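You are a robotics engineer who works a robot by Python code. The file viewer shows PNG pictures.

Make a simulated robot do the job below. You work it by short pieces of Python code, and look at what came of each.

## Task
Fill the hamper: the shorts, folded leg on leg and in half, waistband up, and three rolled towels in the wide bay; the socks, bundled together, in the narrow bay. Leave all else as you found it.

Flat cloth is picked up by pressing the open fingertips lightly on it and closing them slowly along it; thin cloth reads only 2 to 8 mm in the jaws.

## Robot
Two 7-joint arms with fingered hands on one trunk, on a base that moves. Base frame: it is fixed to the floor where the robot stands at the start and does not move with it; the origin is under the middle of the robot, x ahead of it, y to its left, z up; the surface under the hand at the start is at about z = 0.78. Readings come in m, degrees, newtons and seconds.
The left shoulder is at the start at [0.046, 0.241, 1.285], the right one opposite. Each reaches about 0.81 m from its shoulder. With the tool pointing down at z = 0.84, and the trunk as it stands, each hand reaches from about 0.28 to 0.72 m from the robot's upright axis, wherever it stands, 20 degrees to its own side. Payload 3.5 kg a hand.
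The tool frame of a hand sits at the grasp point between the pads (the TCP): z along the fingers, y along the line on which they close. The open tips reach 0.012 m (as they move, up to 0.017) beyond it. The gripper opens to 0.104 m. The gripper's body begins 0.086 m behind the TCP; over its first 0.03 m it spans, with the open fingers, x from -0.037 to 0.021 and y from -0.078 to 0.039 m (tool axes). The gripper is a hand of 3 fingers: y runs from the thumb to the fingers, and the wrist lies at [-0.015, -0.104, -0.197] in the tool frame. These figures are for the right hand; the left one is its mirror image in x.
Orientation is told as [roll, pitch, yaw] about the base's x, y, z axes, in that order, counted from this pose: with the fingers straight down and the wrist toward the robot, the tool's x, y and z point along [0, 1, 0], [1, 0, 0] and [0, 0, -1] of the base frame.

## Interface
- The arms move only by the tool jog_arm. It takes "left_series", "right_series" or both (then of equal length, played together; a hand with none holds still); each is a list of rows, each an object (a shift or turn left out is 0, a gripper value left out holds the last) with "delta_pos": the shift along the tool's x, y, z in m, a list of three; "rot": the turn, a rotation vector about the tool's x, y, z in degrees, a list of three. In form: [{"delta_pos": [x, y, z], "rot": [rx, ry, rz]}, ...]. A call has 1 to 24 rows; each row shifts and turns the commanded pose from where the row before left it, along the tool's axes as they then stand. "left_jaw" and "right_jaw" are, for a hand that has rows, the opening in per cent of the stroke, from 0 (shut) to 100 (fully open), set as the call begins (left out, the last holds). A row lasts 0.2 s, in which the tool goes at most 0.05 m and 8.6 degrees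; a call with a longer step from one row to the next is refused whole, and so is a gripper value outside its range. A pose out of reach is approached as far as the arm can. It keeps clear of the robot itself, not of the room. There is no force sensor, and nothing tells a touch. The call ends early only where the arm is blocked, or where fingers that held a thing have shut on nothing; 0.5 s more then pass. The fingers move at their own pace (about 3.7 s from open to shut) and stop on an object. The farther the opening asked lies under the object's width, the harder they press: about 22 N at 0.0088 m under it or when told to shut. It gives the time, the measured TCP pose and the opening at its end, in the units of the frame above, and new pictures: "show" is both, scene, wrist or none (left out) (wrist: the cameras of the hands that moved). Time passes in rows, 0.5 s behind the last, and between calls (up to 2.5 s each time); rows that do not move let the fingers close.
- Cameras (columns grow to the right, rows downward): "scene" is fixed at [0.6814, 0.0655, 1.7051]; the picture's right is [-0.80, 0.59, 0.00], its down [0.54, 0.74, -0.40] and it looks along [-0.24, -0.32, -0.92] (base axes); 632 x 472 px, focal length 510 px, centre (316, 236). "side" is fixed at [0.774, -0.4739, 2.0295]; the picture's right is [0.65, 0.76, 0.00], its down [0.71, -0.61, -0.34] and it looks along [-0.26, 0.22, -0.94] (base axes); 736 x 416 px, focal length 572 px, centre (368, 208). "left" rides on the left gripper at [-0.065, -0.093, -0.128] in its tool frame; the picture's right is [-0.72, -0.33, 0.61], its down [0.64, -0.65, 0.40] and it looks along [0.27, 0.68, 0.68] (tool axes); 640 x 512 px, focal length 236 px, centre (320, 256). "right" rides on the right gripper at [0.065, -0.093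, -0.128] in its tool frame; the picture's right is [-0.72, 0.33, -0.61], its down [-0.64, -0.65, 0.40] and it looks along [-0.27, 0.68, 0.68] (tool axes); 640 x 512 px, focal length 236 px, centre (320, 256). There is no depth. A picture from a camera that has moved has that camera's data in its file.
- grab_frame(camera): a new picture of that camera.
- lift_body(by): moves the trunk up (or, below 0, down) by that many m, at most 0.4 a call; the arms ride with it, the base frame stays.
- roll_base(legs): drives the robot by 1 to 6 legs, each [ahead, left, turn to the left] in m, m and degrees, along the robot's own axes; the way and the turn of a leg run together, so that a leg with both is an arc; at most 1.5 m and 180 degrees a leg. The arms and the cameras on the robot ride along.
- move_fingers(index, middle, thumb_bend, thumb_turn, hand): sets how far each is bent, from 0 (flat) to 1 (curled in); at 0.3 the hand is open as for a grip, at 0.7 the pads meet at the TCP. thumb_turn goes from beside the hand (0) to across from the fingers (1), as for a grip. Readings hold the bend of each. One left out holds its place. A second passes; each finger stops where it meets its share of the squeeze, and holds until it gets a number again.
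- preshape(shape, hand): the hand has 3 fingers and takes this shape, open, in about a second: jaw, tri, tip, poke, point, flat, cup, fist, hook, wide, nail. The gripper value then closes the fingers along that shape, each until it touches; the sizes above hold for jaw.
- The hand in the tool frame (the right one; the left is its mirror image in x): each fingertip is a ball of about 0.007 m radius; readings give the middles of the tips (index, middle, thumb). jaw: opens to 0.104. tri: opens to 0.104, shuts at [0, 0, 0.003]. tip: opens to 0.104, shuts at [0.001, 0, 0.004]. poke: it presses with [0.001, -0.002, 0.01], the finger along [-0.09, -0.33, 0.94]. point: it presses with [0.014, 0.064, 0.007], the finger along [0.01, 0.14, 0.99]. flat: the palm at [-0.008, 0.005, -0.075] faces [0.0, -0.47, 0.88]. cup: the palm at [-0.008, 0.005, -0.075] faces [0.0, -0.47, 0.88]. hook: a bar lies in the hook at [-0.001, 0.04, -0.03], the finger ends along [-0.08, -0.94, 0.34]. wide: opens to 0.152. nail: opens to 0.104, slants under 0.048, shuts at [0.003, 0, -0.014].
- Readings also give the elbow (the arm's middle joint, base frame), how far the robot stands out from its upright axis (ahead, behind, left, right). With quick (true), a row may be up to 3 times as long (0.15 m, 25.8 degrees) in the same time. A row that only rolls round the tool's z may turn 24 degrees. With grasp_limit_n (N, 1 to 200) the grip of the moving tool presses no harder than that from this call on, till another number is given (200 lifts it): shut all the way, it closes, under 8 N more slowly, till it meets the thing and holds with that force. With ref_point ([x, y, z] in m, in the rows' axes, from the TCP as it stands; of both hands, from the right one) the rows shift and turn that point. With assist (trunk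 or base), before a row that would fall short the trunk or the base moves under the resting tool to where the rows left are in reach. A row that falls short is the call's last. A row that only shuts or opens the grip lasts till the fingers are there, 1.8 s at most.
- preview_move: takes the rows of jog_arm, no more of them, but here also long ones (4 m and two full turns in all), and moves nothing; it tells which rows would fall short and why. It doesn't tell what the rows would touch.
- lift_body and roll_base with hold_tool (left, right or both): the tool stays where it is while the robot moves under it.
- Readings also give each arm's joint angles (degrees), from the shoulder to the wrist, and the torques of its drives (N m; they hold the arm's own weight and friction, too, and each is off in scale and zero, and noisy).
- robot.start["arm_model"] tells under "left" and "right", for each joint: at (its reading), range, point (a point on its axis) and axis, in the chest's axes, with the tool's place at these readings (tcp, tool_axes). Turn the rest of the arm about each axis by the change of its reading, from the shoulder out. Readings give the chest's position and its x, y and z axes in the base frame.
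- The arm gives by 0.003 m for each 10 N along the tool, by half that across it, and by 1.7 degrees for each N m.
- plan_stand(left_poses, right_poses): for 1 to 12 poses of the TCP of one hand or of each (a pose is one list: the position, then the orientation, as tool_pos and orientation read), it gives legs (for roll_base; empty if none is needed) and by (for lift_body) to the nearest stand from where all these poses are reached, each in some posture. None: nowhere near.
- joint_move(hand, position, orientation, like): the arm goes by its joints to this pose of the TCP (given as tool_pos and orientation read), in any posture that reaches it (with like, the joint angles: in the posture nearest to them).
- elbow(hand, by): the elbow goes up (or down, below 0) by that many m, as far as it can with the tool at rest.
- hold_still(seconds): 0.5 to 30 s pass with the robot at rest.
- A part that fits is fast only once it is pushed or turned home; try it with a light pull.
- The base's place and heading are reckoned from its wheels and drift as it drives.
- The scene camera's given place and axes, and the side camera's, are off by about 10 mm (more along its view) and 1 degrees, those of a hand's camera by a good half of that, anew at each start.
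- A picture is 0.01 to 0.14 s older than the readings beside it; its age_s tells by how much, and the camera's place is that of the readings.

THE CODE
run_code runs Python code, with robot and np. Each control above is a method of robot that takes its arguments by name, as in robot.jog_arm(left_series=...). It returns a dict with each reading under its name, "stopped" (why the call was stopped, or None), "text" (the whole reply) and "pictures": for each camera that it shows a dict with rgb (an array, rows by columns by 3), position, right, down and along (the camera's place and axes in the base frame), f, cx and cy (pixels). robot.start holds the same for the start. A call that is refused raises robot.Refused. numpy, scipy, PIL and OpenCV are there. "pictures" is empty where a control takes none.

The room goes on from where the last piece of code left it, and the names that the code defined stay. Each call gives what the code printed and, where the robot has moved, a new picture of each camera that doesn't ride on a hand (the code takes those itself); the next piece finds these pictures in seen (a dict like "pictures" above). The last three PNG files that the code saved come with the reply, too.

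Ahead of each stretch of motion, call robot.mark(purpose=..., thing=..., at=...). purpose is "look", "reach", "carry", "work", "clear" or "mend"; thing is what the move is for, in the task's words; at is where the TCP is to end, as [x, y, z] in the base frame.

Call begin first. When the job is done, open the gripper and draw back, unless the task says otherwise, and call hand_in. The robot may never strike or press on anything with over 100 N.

Request:
begin()

```text
The code runs in /workdir/runs/start0.
time_s: 0.0
left_tool_pos: [0.4093, -0.0137, 1.0245]
left_orientation: [-0.1, 0.0, 0.0]
left_finger_gap: 0.1036
left_shape: jaw
left_bend: [0.3, 0.3, 0.3, 0.97]
left_fingertips: [[-0.005, 0.0578, 0.0037], [0.0115, 0.0594, 0.0044], [-0.0001, -0.059, 0.0014]]
left_joint angles: [32.9, -6.8, -47.6, 115.8, -11.7, -114.6, 42.2]
left_joint torques: [7.27, -3.83, 1.02, 3.24, -0.18, 0.35, 0.06]
left_elbow: [0.206, 0.184, 1.033]
right_tool_pos: [0.3323, -0.3303, 0.9785]
right_orientation: [0.0, 0.0, 0.0]
right_finger_gap: 0.1036
right_shape: jaw
right_bend: [0.3, 0.3, 0.3, 0.97]
right_fingertips: [[0.006, 0.0571, 0.0029], [-0.0109, 0.0596, 0.0041], [0.0004, -0.0595, 0.0018]]
right_joint angles: [-19.3, 46.0, 14.2, 143.7, 34.4, -80.1, 29.0]
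right_joint torques: [2.66, 6.62, 3.95, 5.11, -0.16, 0.41, 0.05]
right_elbow: [-0.01, -0.462, 1.086]
trunk travel left (down, up): [-0.38, 0.374]
robot x, y, heading: [-0.0032, -0.0017, -0.1]
stands out: [0.49, 0.24, 0.3, 0.54]
chest position: [0.026, -0.0, 1.286]
chest axes: [[0.9974, 0.0, -0.0723], [0.0, 1.0, 0.0], [0.0723, 0.0, 0.9974]]
at 0 s; pictures: scene, side
```

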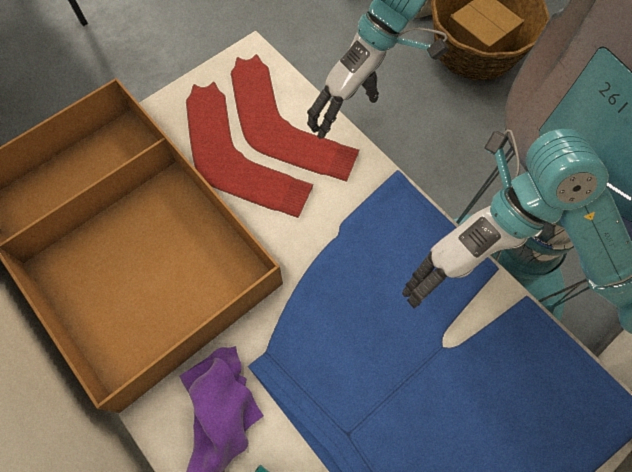

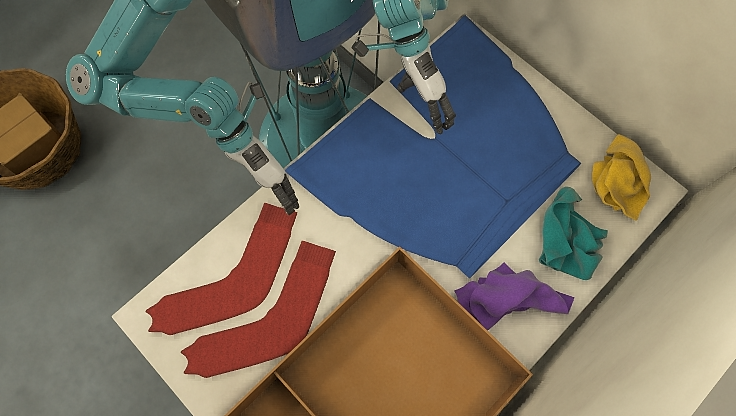

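```python
import numpy as np, cv2, json
from PIL import Image
print(robot.start.keys())
print(json.dumps(robot.start['arm_model'],default=str)[:3000])
P={}
for c in ['scene','side','left','right']:
    r=robot.grab_frame(camera=c)
    p=r['pictures'][c]; P[c]=p
    print(c,{k:v for k,v in p.items() if k!='rgb'})
def save(p,name,s=2,crop=None):
    im=p['rgb'] if isinstance(p,dict) else p
    if crop: im=im[crop[1]:crop[3],crop[0]:crop[2]]
    im=cv2.resize(np.ascontiguousarray(im),None,fx=s,fy=s,interpolation=cv2.INTER_CUBIC)
    Image.fromarray(im).save(name)
save(P['side'],'side.png');save(P['scene'],'scene.png')
Image.fromarray(np.hstack([P['left']['rgb'],P['right']['rgb']])).save('hands.png')
```

```text
dict_keys(['stopped', 'text', 'time_s', 'left_tool_pos', 'left_orientation', 'left_finger_gap', 'left_shape', 'left_bend', 'left_fingertips', 'left_joint angles', 'left_joint torques', 'left_elbow', 'right_tool_pos', 'right_orientation', 'right_finger_gap', 'right_shape', 'right_bend', 'right_fingertips', 'right_joint angles', 'right_joint torques', 'right_elbow', 'trunk travel left (down, up)', 'robot x, y, heading', 'stands out', 'chest position', 'chest axes', 'pictures', 'arm_model'])
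{"left": {"at": [32.86, -6.81, -47.64, 115.75, -11.74, -114.58, 42.16], "range": [[-66.0, 170.0], [-23.0, 147.0], [-147.0, 147.0], [2.0, 144.0], [-164.0, 164.0], [-115.0, 115.0], [-172.0, 172.0]], "point": [[0.02, 0.1735, 0.0], [0.02, 0.2405, 0.0], [0.0687, 0.2298, -0.0755], [0.1974, 0.1837, -0.2389], [0.2385, 0.1171, -0.1875], [0.2826, 0.0018, -0.044], [0.3188, 0.0017, -0.0854]], "axis": [[0.0, -1.0, 0.0], [0.84, 0.0, 0.5426], [-0.5387, 0.1186, 0.8341], [-0.6641, -0.6691, -0.3337], [-0.2329, 0.6092, -0.758], [-0.5056, -0.7417, -0.4408], [-0.6586, 0.0018, 0.7525]], "slides": [false, false, false, false, false, false, false], "tcp": [0.4012, -0.0137, -0.2331], "tool_axes": [[0.0006, 1.0, -0.0018], [0.9973, -0.0005, 0.0732], [0.0732, -0.0018, -0.9973]]}, "right": {"at": [-19.32, 45.98, 14.19, 143.66, 34.43, -80.09, 29.01], "range": [[-66.0, 170.0], [-23.0, 147.0], [-147.0, 147.0], [2.0, 144.0], [-164.0, 164.0], [-115.0, 115.0], [-172.0, 172.0]], "point": [[0.02, -0.1735, 0.0], [0.02, -0.2405, 0.0], [-0.0008, -0.3056, -0.0593], [-0.0214, -0.4623, -0.2022], [0.0651, -0.4359, -0.178], [0.2093, -0.3453, -0.0954], [0.2455, -0.3453, -0.1368]], "axis": [[0.0, -1.0, 0.0], [-0.9437, 0.0, 0.3308], [-0.2299, -0.7191, -0.6558], [-0.0007, -0.6737, 0.739], [0.7619, 0.4783, 0.4368], [0.3657, -0.8742, 0.3195], [0.6578, -0.0001, -0.7532]], "slides": [false, false, false, false, false, false, false], "tcp": [0.3277, -0.3303, -0.2846], "tool_axes": [[-0.0005, 1.0, -0.0006], [0.9974, 0.0005, 0.072], [0.072, -0.0006, -0.9974]]}}
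scene {'position': array([0.6814, 0.0655, 1.7051]), 'right': array([-0.8041,  0.5946,  0.    ]), 'down': array([ 0.5445,  0.7364, -0.4016]), 'along': array([-0.2388, -0.3229, -0.9158]), 'f': 510.5, 'cx': 316.0, 'cy': 236.0, 'age_s': 0.096}
side {'position': array([ 0.774 , -0.4739,  2.0295]), 'right': array([0.6498, 0.7601, 0.    ]), 'down': array([ 0.7139, -0.6103, -0.3433]), 'along': array([-0.261 ,  0.2231, -0.9392]), 'f': 571.5, 'cx': 368.0, 'cy': 208.0, 'age_s': 0.083}
left {'position': array([ 0.3163, -0.0778,  1.1532]), 'right': array([-0.3261, -0.7208, -0.6117]), 'down': array([-0.6525,  0.6398, -0.406 ]), 'along': array([ 0.684 ,  0.2667, -0.679 ]), 'f': 236.4, 'cx': 320.0, 'cy': 256.0, 'age_s': 0.021}
right {'position': array([ 0.2406, -0.2652,  1.1065]), 'right': array([ 0.3274, -0.7181,  0.6141]), 'down': array([-0.6525, -0.6419, -0.4027]), 'along': array([ 0.6834, -0.2688, -0.6787]), 'f': 236.4, 'cx': 320.0, 'cy': 256.0, 'age_s': 0.034}
at 0 s; pictures: side.png, scene.png, hands.png
```

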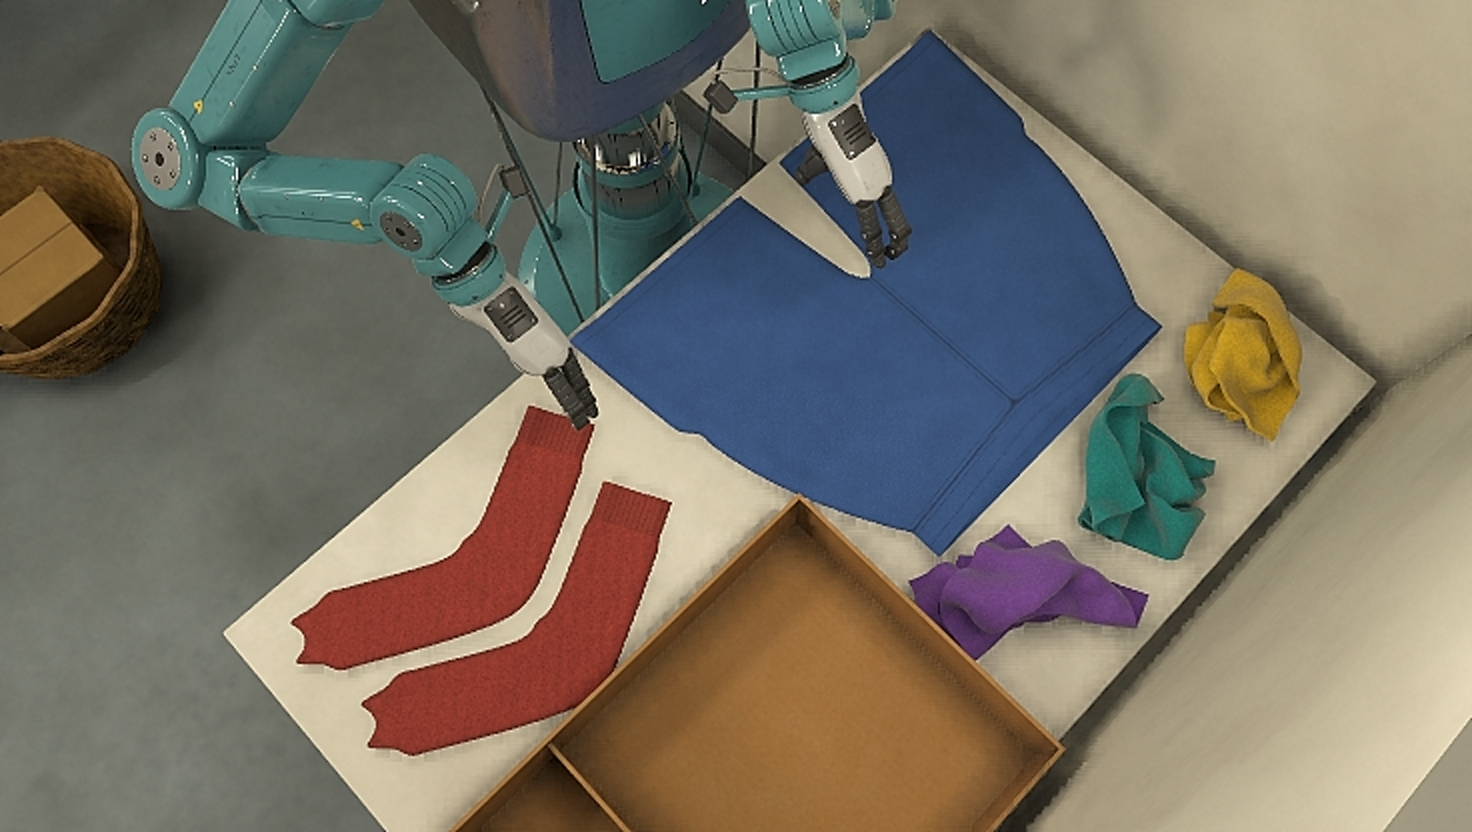

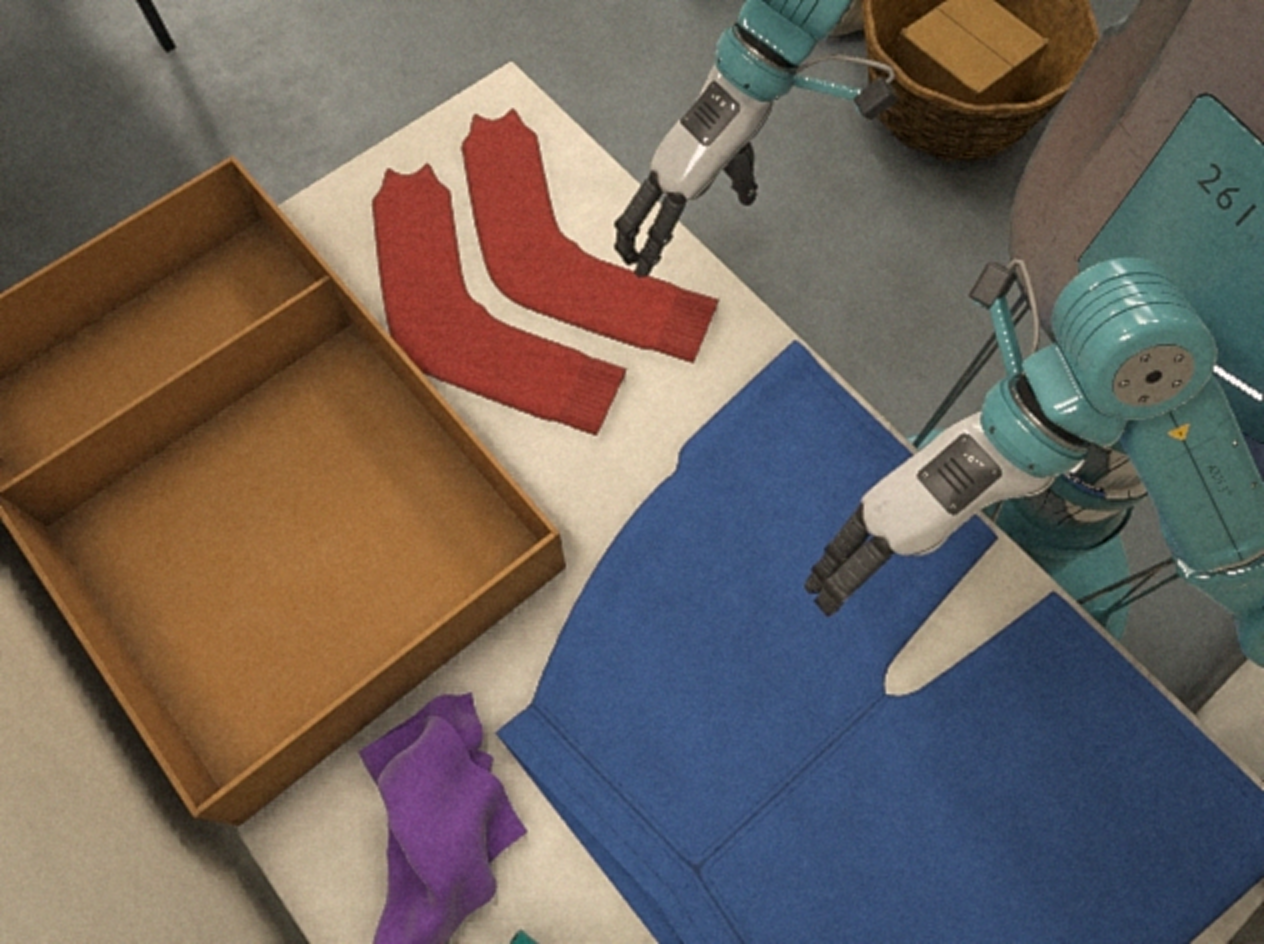

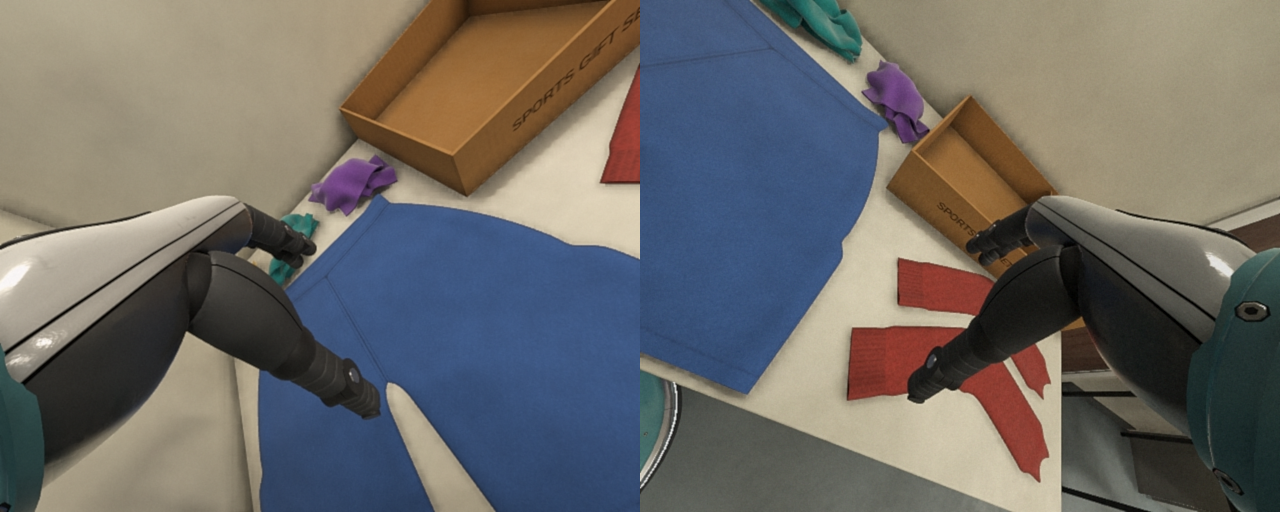

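```python
def ray(p,u,v):
    d=np.array(p['along'])+np.array(p['right'])*(u-p['cx'])/p['f']+np.array(p['down'])*(v-p['cy'])/p['f']
    return np.array(p['position']),d/np.linalg.norm(d)
def onz(p,u,v,z=0.78):
    o,d=ray(p,u,v); return o+d*(z-o[2])/d[2]
def proj(p,X):
    X=np.asarray(X,float)-p['position']
    w=X@p['along']
    return np.stack([p['cx']+p['f']*(X@p['right'])/w,p['cy']+p['f']*(X@p['down'])/w],-1)
def tri(obs):
    A=np.zeros((3,3));b=np.zeros(3);rs=[]
    for p,u,v in obs:
        o,d=ray(p,u,v);M=np.eye(3)-np.outer(d,d);A+=M;b+=M@o;rs.append((o,d))
    X=np.linalg.solve(A,b)
    return X,[round(float(np.linalg.norm(np.cross(X-o,d))),4) for o,d in rs]
def ortho(p,z=0.78,xr=(0.1,1.05),yr=(-0.8,0.55),res=0.001,grid=True):
    xs=np.arange(xr[1],xr[0],-res);ys=np.arange(yr[1],yr[0],-res)
    X,Y=np.meshgrid(xs,ys,indexing='ij')
    pts=np.stack([X,Y,np.full_like(X,z)],-1)
    uv=proj(p,pts).astype(np.float32)-0.5
    w=(pts-p['position'])@p['along']
    uv[w<0.01]=-10
    im=cv2.remap(np.ascontiguousarray(p['rgb']),uv[...,0],uv[...,1],cv2.INTER_CUBIC)
    if grid:
        ov=im.copy()
        for x in np.arange(np.ceil(xr[0]*20)/20,xr[1],0.05):
            r=int(round((xr[1]-x)/res));cv2.line(ov,(0,r),(im.shape[1],r),(255,255,255),1)
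        for y in np.arange(np.ceil(yr[0]*20)/20,yr[1],0.05):
            c=int(round((yr[1]-y)/res));cv2.line(ov,(c,0),(c,im.shape[0]),(255,255,255),1)
        im=cv2.addWeighted(im,0.75,ov,0.25,0)
        for x in np.arange(np.ceil(xr[0]*20)/20,xr[1],0.05):
            r=int(round((xr[1]-x)/res));cv2.putText(im,'%.2f'%x,(2,r+4),0,0.4,(255,255,0),1,cv2.LINE_AA)
        for y in np.arange(np.ceil(yr[0]*20)/20,yr[1],0.05):
            c=int(round((yr[1]-y)/res));cv2.putText(im,'%.2f'%y,(c-16,12),0,0.4,(255,255,0),1,cv2.LINE_AA)
    return im
Image.fromarray(ortho(P['side'])).save('o_side.png')
Image.fromarray(ortho(P['scene'])).save('o_scene.png')
S,C,L,R=P['side'],P['scene'],P['left'],P['right']
pts={'tablecorner':[(S,112,317),(C,256,31)],
'short R hem outer':[(S,285.5,170),(C,398,170),(R,108,394)],
'short R hem inner':[(S,370.5,98),(C,498,266)],
'crotch':[(S,434,138.5),(C,444,347),(L,390,382)],
'waist R':[(S,470,277.5),(C,249,367),(L,382,194),(R,250,128)],
'fly':[(S,507,201),(C,349,433),(L,327,277),(R,132,47)],
'box near-left top':[(S,400,248),(C,279,267),(L,453,154),(R,272,148)],
'box far-left top':[(S,532,374),(C,98,406),(L,340,109),(R,330,96)],
'div near top':[(S,275,373),(C,164,139)],
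'sock1 cuff a':[(S,264,203),(C,359,149.5),(R,208,400)],
'sock2 cuff a':[(S,302,241),(C,313,184),(R,258,305),(L,600,183)],
'sock2 cuff b':[(S,336,251),(C,299,217),(R,257,258)],
'box near-left bottom':[(C,282,284),(L,467,195),(R,247,187)],
}
for k,o in pts.items():
    X,e=tri(o);print(k,X.round(3),e,[onz(*a)[:2].round(3).tolist() for a in o])
```

```text
tablecorner [ 0.255 -0.76   0.798] [0.0088, 0.0088] [[0.257, -0.765], [0.236, -0.779]]
short R hem outer [ 0.24  -0.267  0.821] [0.0054, 0.0067, 0.0031] [[0.225, -0.264], [0.212, -0.28], [0.243, -0.265]]
short R hem inner [0.224 0.002 0.825] [0.0042, 0.0042] [[0.208, 0.018], [0.195, -0.001]]
crotch [0.395 0.053 0.8  ] [0.0047, 0.0045, 0.0013] [[0.394, 0.062], [0.384, 0.053], [0.399, 0.059]]
waist R [ 0.694 -0.122  0.796] [0.0088, 0.0069, 0.0019, 0.003] [[0.7, -0.111], [0.687, -0.127], [0.708, -0.124], [0.718, -0.117]]
fly [0.62  0.069 0.797] [0.0086, 0.0075, 0.0033, 0.003] [[0.625, 0.081], [0.612, 0.065], [0.63, 0.076], [0.643, 0.085]]
box near-left top [ 0.56  -0.209  0.89 ] [0.0071, 0.0076, 0.002, 0.003] [[0.547, -0.185], [0.536, -0.251], [0.66, -0.26], [0.723, -0.175]]
box far-left top [ 0.912 -0.187  0.885] [0.0089, 0.0099, 0.0015, 0.0027] [[0.934, -0.156], [0.933, -0.227], [1.145, -0.228], [1.219, -0.149]]
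div near top [ 0.589 -0.559  0.884] [0.0079, 0.0079] [[0.581, -0.566], [0.568, -0.64]]
sock1 cuff a [ 0.269 -0.35   0.813] [0.0071, 0.0071, 0.0082] [[0.259, -0.354], [0.246, -0.368], [0.276, -0.351]]
sock2 cuff a [ 0.408 -0.328  0.811] [0.0206, 0.0248, 0.019, 0.0576] [[0.39, -0.344], [0.375, -0.359], [0.404, -0.341], [0.462, -0.307]]
sock2 cuff b [ 0.456 -0.301  0.801] [0.008, 0.0084, 0.0056] [[0.459, -0.3], [0.443, -0.315], [0.469, -0.297]]
box near-left bottom [ 0.555 -0.209  0.802] [0.0035, 0.0032, 0.0007] [[0.551, -0.219], [0.57, -0.213], [0.577, -0.204]]
at 0 s; pictures: o_side.png, o_scene.png
```

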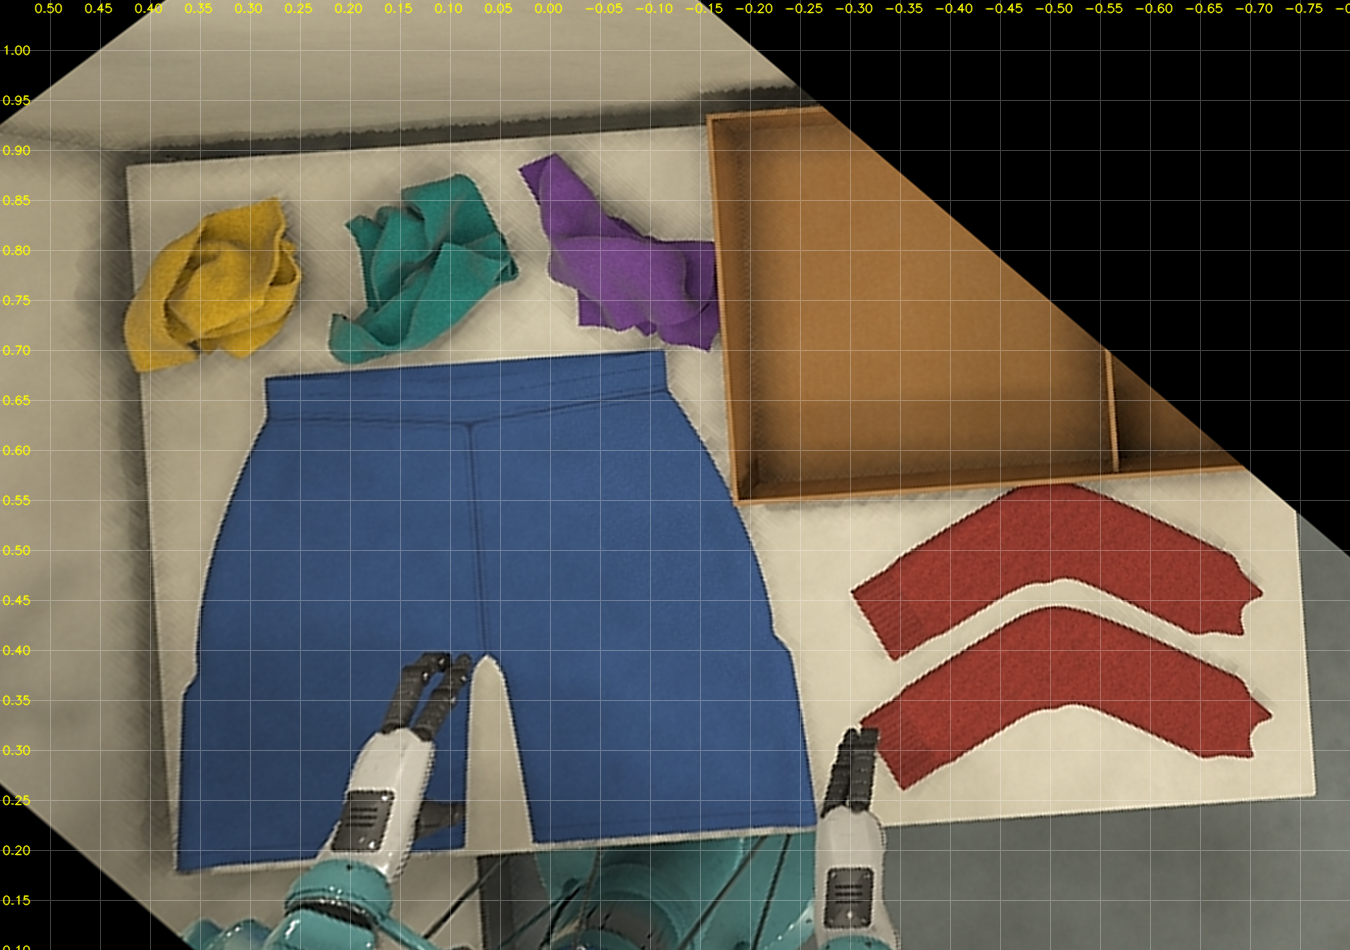

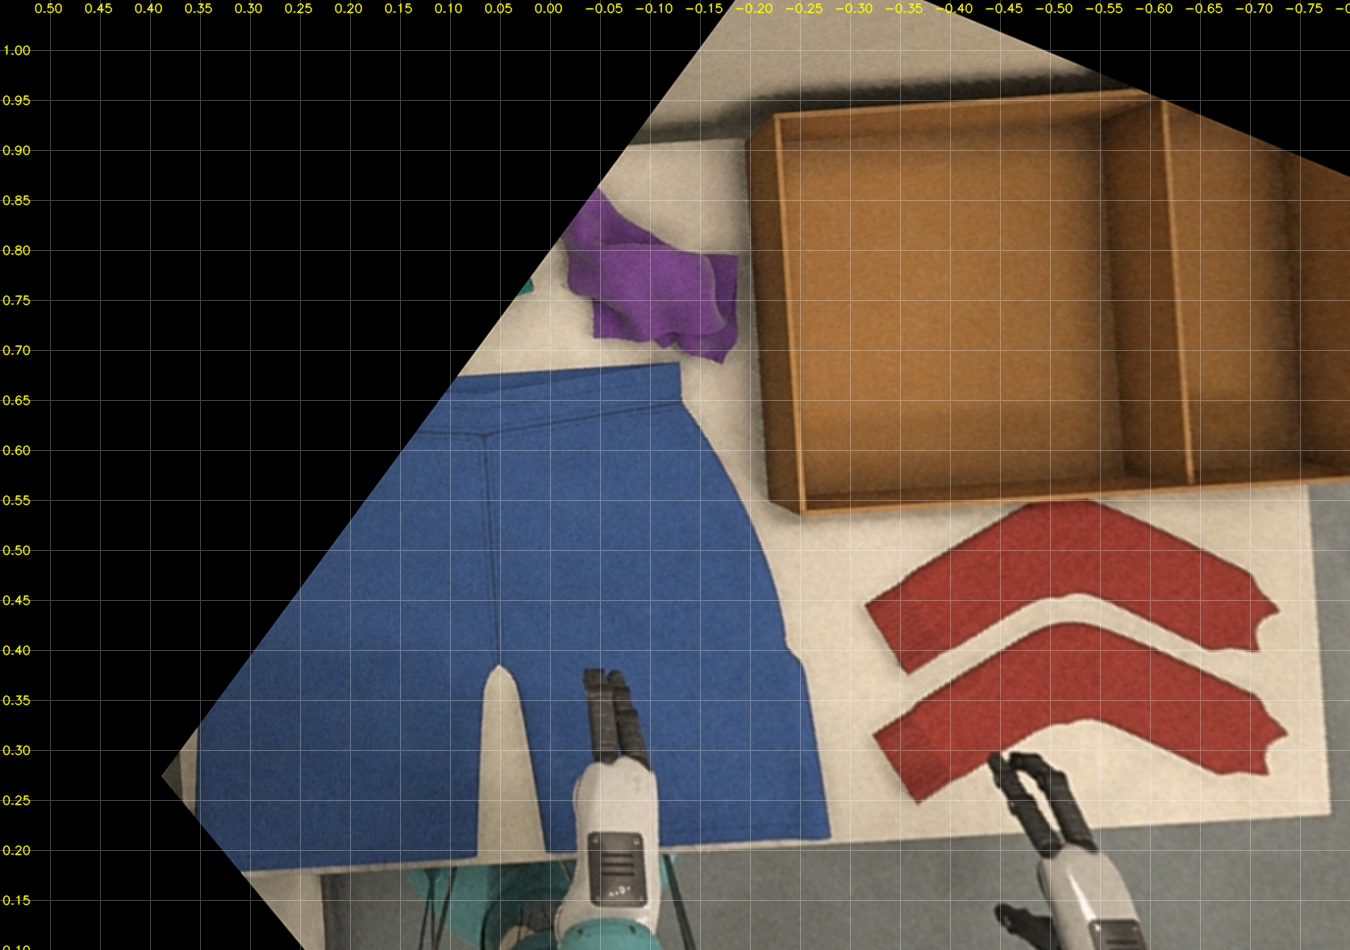

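```python
import time
def avg(c,n=6):
    ims=[]
    for i in range(n):
        p=robot.grab_frame(camera=c)['pictures'][c]; ims.append(p['rgb'].astype(float))
    p=dict(p);p['rgb']=np.mean(ims,0).round().astype(np.uint8);return p
t=time.time()
for c in P: P[c]=avg(c)
print(time.time()-t)
S,C,L,R=P['side'],P['scene'],P['left'],P['right']
P0=dict(P)
def zoom(p,box,s=4,step=20,gamma=1.0,marks=None):
    u0,v0,u1,v1=box
    im=p['rgb'][v0:v1,u0:u1]
    if gamma!=1: im=(255*(im/255.)**gamma).astype(np.uint8)
    im=cv2.resize(np.ascontiguousarray(im),None,fx=s,fy=s,interpolation=cv2.INTER_CUBIC)
    for u in range((u0//step+1)*step,u1,step):
        cv2.line(im,(int((u-u0)*s),0),(int((u-u0)*s),8),(255,255,0),1);cv2.putText(im,str(u),(int((u-u0)*s)-12,20),0,0.4,(255,255,0),1,cv2.LINE_AA)
        for v in range((v0//step+1)*step,v1,step): cv2.circle(im,(int((u-u0)*s),int((v-v0)*s)),1,(255,255,255),-1)
    for v in range((v0//step+1)*step,v1,step):
        cv2.line(im,(0,int((v-v0)*s)),(8,int((v-v0)*s)),(255,255,0),1);cv2.putText(im,str(v),(10,int((v-v0)*s)+4),0,0.4,(255,255,0),1,cv2.LINE_AA)
    if marks is not None:
        for X in marks:
            u,v=proj(p,X);cv2.circle(im,(int((u-u0)*s),int((v-v0)*s)),3,(0,255,0),-1)
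    return im
def put(im,name): Image.fromarray(im).save(name)
from scipy.spatial.transform import Rotation as Rot
R0=np.array([[0,1,0],[1,0,0],[0,0,-1.]]).T
def ori2R(o): return Rot.from_euler('xyz',o,degrees=True).as_matrix()@R0
def R2ori(M): return Rot.from_matrix(M@R0.T).as_euler('xyz',degrees=True)
st=robot.start
def tips(st,h): return np.array(st[h+'_tool_pos'])+np.array(st[h+'_fingertips'])@ori2R(st[h+'_orientation']).T
T=np.vstack([tips(st,'left'),tips(st,'right')]);print(T)
put(np.hstack([zoom(S,(250,150,330,230),8,10,0.6,T),zoom(S,(385,65,465,145),8,10,0.6,T)]),'a.png')
put(np.hstack([zoom(C,(300,65,390,145),8,10,0.6,T),zoom(C,(385,240,465,320),8,10,0.6,T)]),'b.png')
put(np.hstack([zoom(L,(240,200,420,440),4,20,0.6,T[:3]),zoom(R,(220,200,400,440),4,20,0.6,T[3:])]),'c.png')
```

```text
6.827337265014648
[[ 0.4671     -0.01870645  1.02080873]
 [ 0.4687     -0.0022077   1.02007994]
 [ 0.3503     -0.01380244  1.02310018]
 [ 0.3894     -0.3243      0.9756    ]
 [ 0.3919     -0.3412      0.9744    ]
 [ 0.2728     -0.3299      0.9767    ]]
at 0 s; pictures: a.png, b.png, c.png
```

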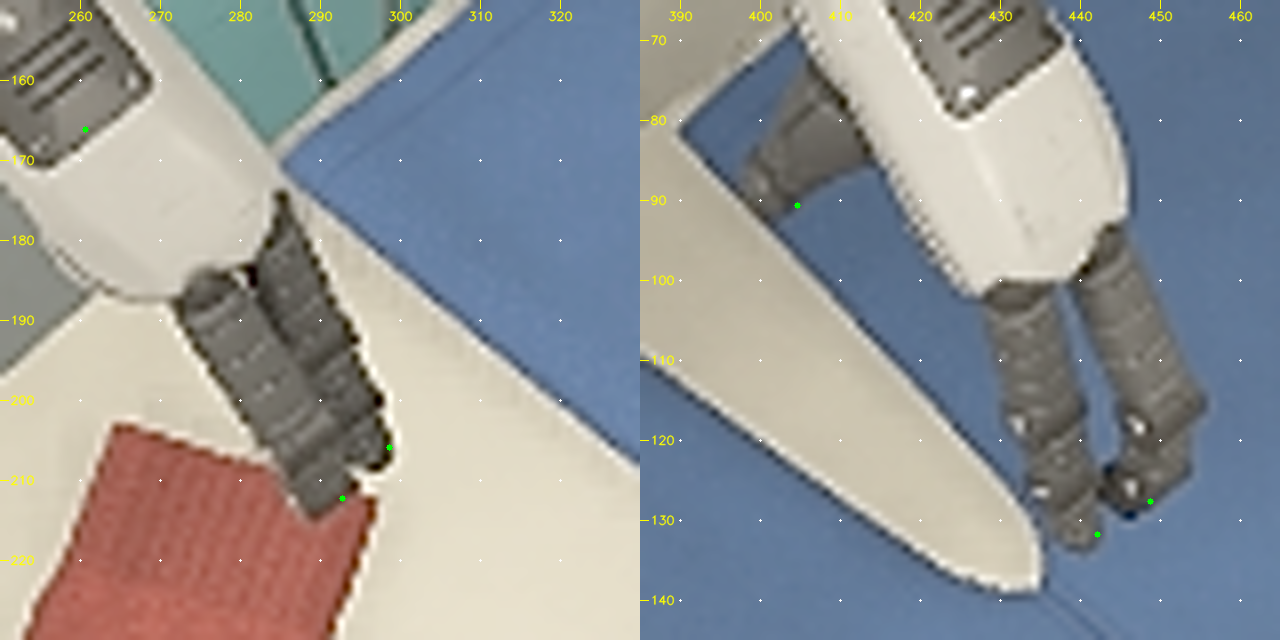

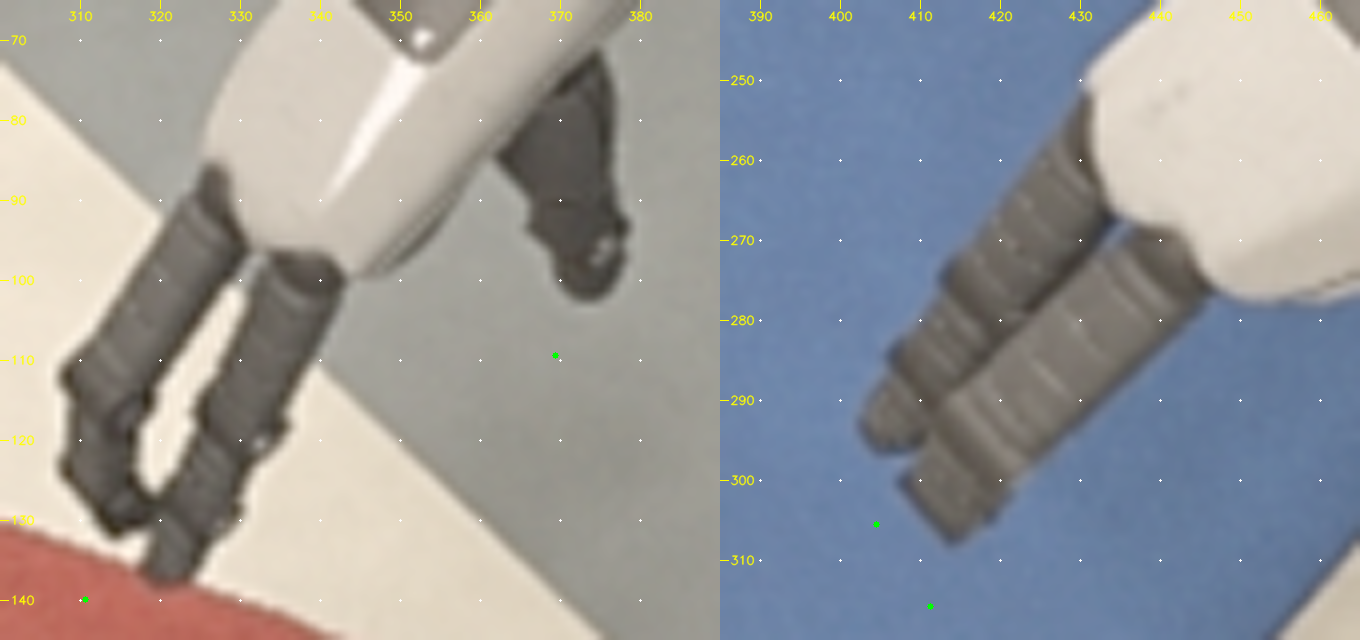

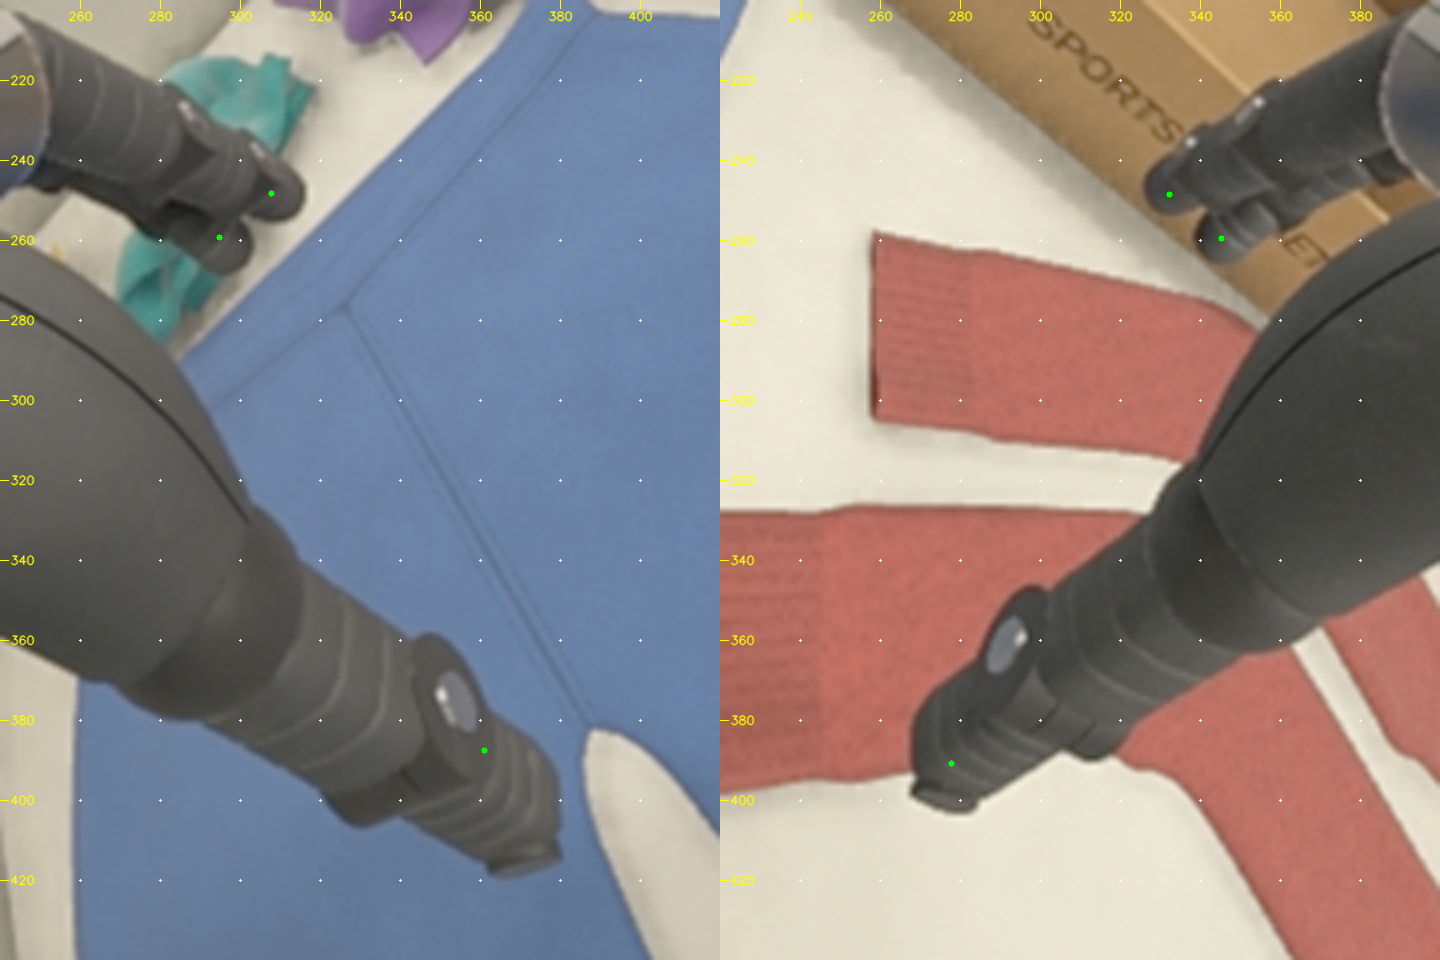

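```python
feat={'tablecorner':{'side':(112,317),'scene':(256,31)},
'hemRo':{'side':(285.5,170),'scene':(398,170),'right':(108,394)},
'hemRi':{'side':(370.5,98),'scene':(498,266)},
'hemLi':{'side':(390,81),'scene':(527.5,296)},
'crotch':{'side':(435,139),'scene':(443,347),'left':(388,382)},
'waistR':{'side':(470,277.5),'scene':(249,367),'left':(382,194),'right':(250,128)},
'waistR2':{'side':(458,266),'scene':(266,352),'left':(388,203),'right':(239,132)},
'fly':{'side':(507,201),'scene':(349,433),'left':(326.5,276.5),'right':(132,47)},
'bNL':{'side':(400,248),'scene':(279,267),'left':(453,154),'right':(272,148)},
'bFL':{'side':(532,374),'scene':(98,406),'left':(340,109),'right':(330,96)},
's1a':{'side':(264,203),'scene':(359,149.5),'right':(208,400)},
's1b':{'side':(297,212),'scene':(347,181),'right':(209,328)},
's2a':{'side':(302,241),'scene':(313,184),'right':(258,305)},
's2b':{'side':(336,251),'scene':(299,217),'right':(258,258),'left':(600,183)},
's1t':{'side':(148,332),'scene':(237,57),'right':(400,482)},
'bNLb':{'scene':(282,284),'left':(467,195),'right':(247,187)},
}
def montage(feat,P):
    tiles=[]
    for k,d in feat.items():
        for c,(u,v) in d.items():
            M=np.array([[8,0,72-8*u+3.5],[0,8,72-8*v+3.5]],float)
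            t=cv2.warpAffine(P[c]['rgb'],M,(144,144),flags=cv2.INTER_CUBIC)
            cv2.circle(t,(72,72),2,(0,255,0),-1);cv2.putText(t,k+' '+c,(2,12),0,0.4,(255,255,0),1);tiles.append(t)
    while len(tiles)%9: tiles.append(np.zeros((144,144,3),np.uint8))
    return np.vstack([np.hstack(tiles[i:i+9]) for i in range(0,len(tiles),9)])
put(montage(feat,P),'a.png')
```

```text
at 0 s; pictures: a.png
```

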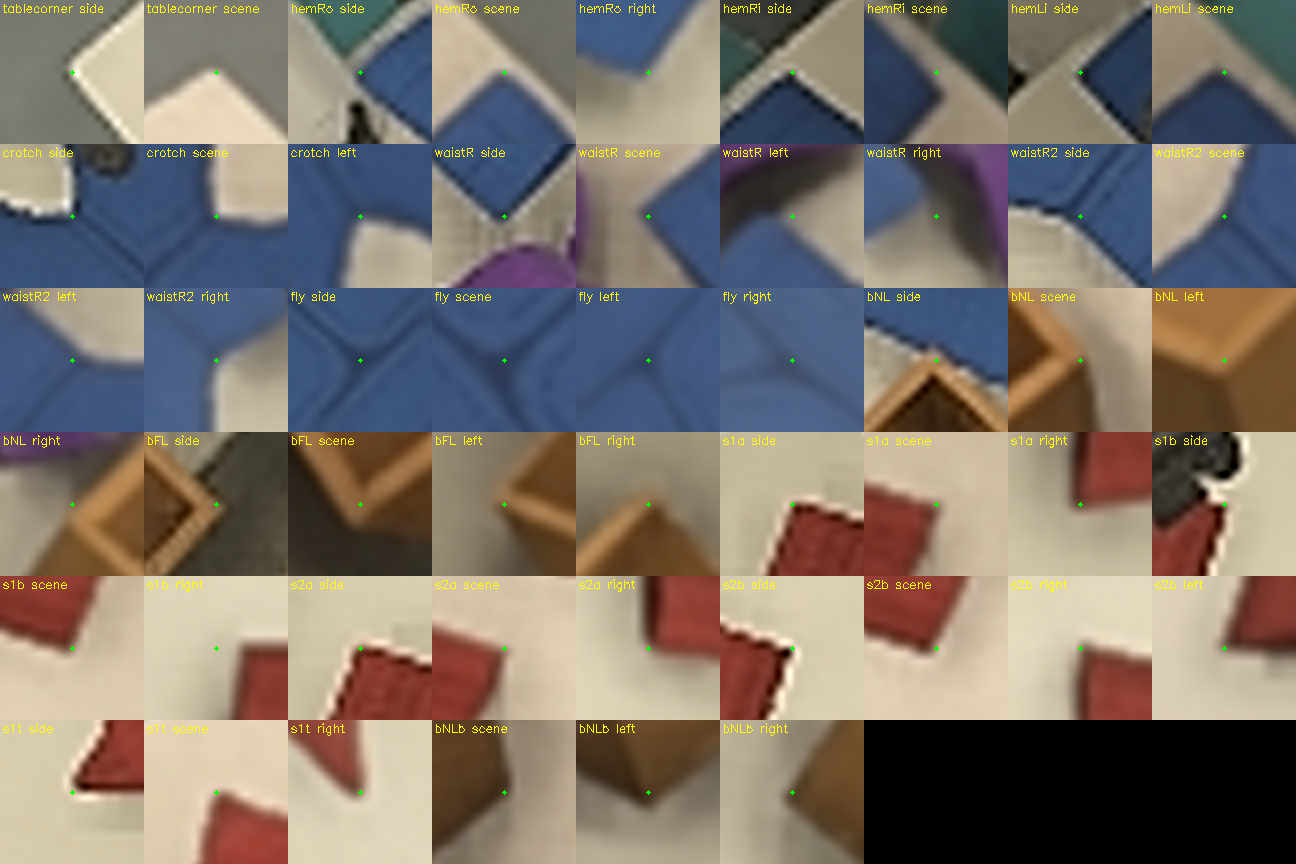

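```python
feat['hemRi']['scene']=(499,269);feat['waistR']['left']=(379.5,193.5);feat['waistR']['right']=(249,126);feat['waistR2']['left']=(389,203)
feat['bNL'].update(side=(400,247),left=(453,155.5),right=(272,150));feat['bFL']['scene']=(98,408);feat['s1b']['right']=(212,328)
feat['bNLb']['left']=(467,196.5);feat['bNLb']['scene']=(282.7,284)
feat['fly']['scene']=(348.5,434);feat['fly']['left']=(326.3,277);feat['fly']['right']=(131,48)
known=[('side',T[3],(297,206)),('side',T[4],(290,211)),('side',T[0],(439.5,131)),('side',T[1],(446,127)),('side',T[2],(401.5,89.5)),
('scene',T[4],(316,128.5)),('scene',T[3],(321,135)),('scene',T[5],(373.5,98.5)),('scene',T[0],(406,293)),('scene',T[1],(413,303)),
('left',T[0],(309.5,249)),('left',T[1],(296,261.5)),('right',T[3],(332,247.5)),('right',T[4],(345,259))]
from scipy.optimize import least_squares
cams=['side','scene','left','right']
def adj(p,x):
    q=dict(p);B=np.array([p['right'],p['down'],p['along']]).T
    U,_,Vt=np.linalg.svd(B);B=U@Vt
    B2=B@Rot.from_rotvec(x[3:6]).as_matrix()
    q['position']=np.array(p['position'])+B@x[:3];q['right'],q['down'],q['along']=B2.T
    return q
names=list(feat)
hz={'tablecorner':0,'bNLb':0,'hemRo':.003,'hemRi':.003,'hemLi':.003,'crotch':.004,'waistR':.003,'waistR2':.003,'fly':.005,'s1a':.004,'s1b':.004,'s2a':.004,'s2b':.004,'s1t':.004}
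X0=[tri([(P0[c],*uv) for c,uv in feat[k].items()])[0] for k in names]
def res(x):
    cs={c:adj(P0[c],x[6*i:6*i+6]) for i,c in enumerate(cams)};r=[]
    for i,c in enumerate(cams):
        k=1 if i<2 else .55
        r+=list(x[6*i:6*i+3]/(k*np.array([.007,.007,.014])))+list(x[6*i+3:6*i+6]/(k*np.radians(.7)))
    zt=x[24]
    for j,k in enumerate(names):
        X=x[25+3*j:28+3*j]
        for c,uv in feat[k].items(): r+=list((proj(cs[c],X)-uv)/0.7)
        if k in hz: r.append((X[2]-zt-hz[k])/0.002)
    r.append((x[25+3*names.index('bNL')+2]-x[25+3*names.index('bFL')+2])/0.001)
    r+=list((x[25+3*names.index('bNL'):][:2]-x[25+3*names.index('bNLb'):][:2])/0.001)
    for c,X,uv in known: r+=list((proj(cs[c],X)-uv)/1.3)
    return np.array(r)
sol=least_squares(res,np.r_[np.zeros(24),0.79,np.ravel(X0)],loss='soft_l1')
x=sol.x;print(sol.cost,len(sol.fun));cov=np.linalg.inv(sol.jac.T@sol.jac)
print('table z',x[24],np.sqrt(cov[24,24]))
CAL={c:x[6*i:6*i+6] for i,c in enumerate(cams)}
for c in cams: print(c,CAL[c][:3].round(4),np.degrees(CAL[c][3:]).round(2))
F={k:x[25+3*j:28+3*j] for j,k in enumerate(names)}
for k in F: print(k,F[k].round(4),{c:(proj(adj(P0[c],CAL[c]),F[k])-uv).round(1).tolist() for c,uv in feat[k].items()})
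for c,X,uv in known: print(c,(proj(adj(P0[c],CAL[c]),X)-uv).round(1))
```

```text
63.31506377644919 171
table z 0.7817644352994603 0.002286004090403239
side [ 0.001  -0.0058  0.0035] [-0.38  0.2   0.21]
scene [-0.0004  0.0069 -0.0065] [-0.77 -0.39 -0.05]
left [-0.001  -0.0019  0.0059] [-0.32 -0.29  0.1 ]
right [-0.0005  0.001  -0.0056] [ 0.    0.09 -0.42]
tablecorner [ 0.261  -0.7591  0.781 ] {'side': [0.2, -0.2], 'scene': [-0.2, -0.4]}
hemRo [ 0.2376 -0.2654  0.7857] {'side': [-0.5, 1.7], 'scene': [-1.1, -0.1], 'right': [-0.6, -0.1]}
hemRi [0.2197 0.0172 0.785 ] {'side': [0.0, 0.4], 'scene': [0.2, -0.0]}
hemLi [0.2144 0.087  0.7847] {'side': [0.2, 0.2], 'scene': [0.1, -0.1]}
crotch [0.4043 0.0638 0.7835] {'side': [0.0, -0.6], 'scene': [-0.2, -0.4], 'left': [-0.3, -0.1]}
waistR [ 0.7061 -0.1132  0.7873] {'side': [-0.1, 0.3], 'scene': [-0.7, -0.2], 'left': [0.0, 1.0], 'right': [-0.5, -0.1]}
waistR2 [ 0.6682 -0.1149  0.7868] {'side': [-0.5, -0.3], 'scene': [-0.5, 1.2], 'left': [0.7, 0.1], 'right': [-0.1, -0.1]}
fly [0.6305 0.08   0.7846] {'side': [-0.3, -0.5], 'scene': [0.4, 0.1], 'left': [-0.2, 0.1], 'right': [1.2, -0.1]}
bNL [ 0.5691 -0.2041  0.8794] {'side': [0.2, 0.1], 'scene': [-0.1, -0.1], 'left': [-0.2, 0.2], 'right': [-0.0, 0.8]}
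bFL [ 0.9256 -0.1806  0.8788] {'side': [0.2, 0.1], 'scene': [0.2, -0.3], 'left': [-0.6, -0.2], 'right': [0.2, -0.2]}
s1a [ 0.2707 -0.3508  0.7868] {'side': [0.6, 0.7], 'scene': [-0.1, -0.1], 'right': [-0.2, 0.2]}
s1b [ 0.3362 -0.3064  0.7857] {'side': [0.4, 0.2], 'scene': [0.2, -0.3], 'right': [-0.0, 0.0]}
s2a [ 0.3977 -0.3407  0.7865] {'side': [0.3, -0.0], 'scene': [0.1, 0.4], 'right': [0.3, 0.4]}
s2b [ 0.4645 -0.2976  0.7848] {'side': [-0.1, -0.2], 'scene': [-0.1, 0.7], 'right': [-0.0, -0.4], 'left': [0.3, -0.1]}
s1t [ 0.3239 -0.73    0.7595] {'side': [-4.7, -0.4], 'scene': [4.5, 0.1], 'right': [1.0, -11.6]}
bNLb [ 0.5692 -0.2041  0.7832] {'scene': [-0.1, -0.1], 'left': [-0.3, 0.0], 'right': [-0.2, 0.5]}
side [-1.  -0.7]
side [0.1 0.8]
side [ 0.2 -0.7]
side [ 0.3 -0.8]
side [ 0.5 -0.4]
scene [-1.5  0.9]
scene [0.6 0. ]
scene [-0.4  0.6]
scene [1.3 0.2]
scene [1.1 0.2]
left [ 0.3 -0.1]
left [ 0.6 -1.3]
right [0.2 0.3]
right [-0.1 -0.3]
at 0 s; pictures: none, as the robot has not moved
```

```python
del feat['s1t'];names=list(feat)
X0=[F[k] for k in names]
sol=least_squares(res,np.r_[x[:25],np.ravel(X0)],loss='soft_l1');x=sol.x;print(sol.cost,x[24])
CAL={c:x[6*i:6*i+6] for i,c in enumerate(cams)}
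F={k:x[25+3*j:28+3*j] for j,k in enumerate(names)}
ZT=0.781
def cam(c,n=3): return adj(avg(c,n),CAL[c])
S,C,L,R=[adj(P0[c],CAL[c]) for c in cams]
a=ortho(S,0.785);b=ortho(C,0.785)
put(a,'o_side.png');put(b,'o_scene.png')
put(np.hstack([zoom(S,(440,120,700,350),5,20,0.8)]),'a.png')
# kinematics
AM=st['arm_model']
def fk(h,q,chest=None,full=False):
    m=AM[h];Rm=np.eye(3);t=np.zeros(3);pts=[];axs=[]
    for i in range(7):
        a=np.array(m['axis'][i]);a=a/np.linalg.norm(a);p=np.array(m['point'][i])
        pts.append(Rm@p+t);axs.append(Rm@a)
        Ri=Rot.from_rotvec(a*np.radians(q[i]-m['at'][i])).as_matrix()
        t=Rm@(p-Ri@p)+t;Rm=Rm@Ri
    pos=Rm@np.array(m['tcp'])+t;Mo=Rm@np.array(m['tool_axes']).T
    pts=np.array(pts);axs=np.array(axs)
    if chest is not None:
        cp,cR=chest;pos=cR@pos+cp;Mo=cR@Mo;pts=pts@cR.T+cp;axs=axs@cR.T
    return (pos,Mo,pts,axs) if full else (pos,Mo)
def chest_of(s): return np.array(s['chest position']),np.array(s['chest axes']).T
for h in ['left','right']:
    p,M,pts,ax=fk(h,st[h+'_joint angles'],chest_of(st),True);print(p,R2ori(M));print(pts.round(3))
print(ori2R([0,0,30]).round(2))
print(st['text'])
```

```text
21.276311689402956 0.7821028270346101
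[ 0.40946324 -0.0136178   1.02494092] [-0.17371215 -0.08133278  0.00817053]
[[0.046 0.174 1.285]
 [0.046 0.24  1.285]
 [0.089 0.23  1.206]
 [0.206 0.184 1.034]
 [0.25  0.117 1.082]
 [0.305 0.002 1.222]
 [0.338 0.002 1.178]]
[ 0.33242261 -0.33035213  0.9787835 ] [-0.08598027 -0.04255629  0.05456775]
[[ 0.046 -0.174  1.285]
 [ 0.046 -0.24   1.285]
 [ 0.021 -0.306  1.227]
 [-0.01  -0.462  1.086]
 [ 0.078 -0.436  1.104]
 [ 0.228 -0.345  1.176]
 [ 0.261 -0.345  1.132]]
[[-0.5   0.87  0.  ]
 [ 0.87  0.5   0.  ]
 [ 0.    0.   -1.  ]]
time_s: 0.0
left_tool_pos: [0.4093, -0.0137, 1.0245]
left_orientation: [-0.1, 0.0, 0.0]
left_finger_gap: 0.1036
left_shape: jaw
left_bend: [0.3, 0.3, 0.3, 0.97]
left_fingertips: [[-0.005, 0.0578, 0.0037], [0.0115, 0.0594, 0.0044], [-0.0001, -0.059, 0.0014]]
left_joint angles: [32.9, -6.8, -47.6, 115.8, -11.7, -114.6, 42.2]
left_joint torques: [7.27, -3.83, 1.02, 3.24, -0.18, 0.35, 0.06]
left_elbow: [0.206, 0.184, 1.033]
right_tool_pos: [0.3323, -0.3303, 0.9785]
right_orientation: [0.0, 0.0, 0.0]
right_finger_gap: 0.1036
right_shape: jaw
right_bend: [0.3, 0.3, 0.3, 0.97]
right_fingertips: [[0.006, 0.0571, 0.0029], [-0.0109, 0.0596, 0.0041], [0.0004, -0.0595, 0.0018]]
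right_joint angles: [-19.3, 46.0, 14.2, 143.7, 34.4, -80.1, 29.0]
right_joint torques: [2.66, 6.62, 3.95, 5.11, -0.16, 0.41, 0.05]
right_elbow: [-0.01, -0.462, 1.086]
trunk travel left (down, up): [-0.38, 0.374]
robot x, y, heading: [-0.0032, -0.0017, -0.1]
stands out: [0.49, 0.24, 0.3, 0.54]
chest position: [0.026, -0.0, 1.286]
chest axes: [[0.9974, 0.0, -0.0723], [0.0, 1.0, 0.0], [0.0723, 0.0, 0.9974]]
at 0 s; pictures: o_side.png, o_scene.png, a.png
```

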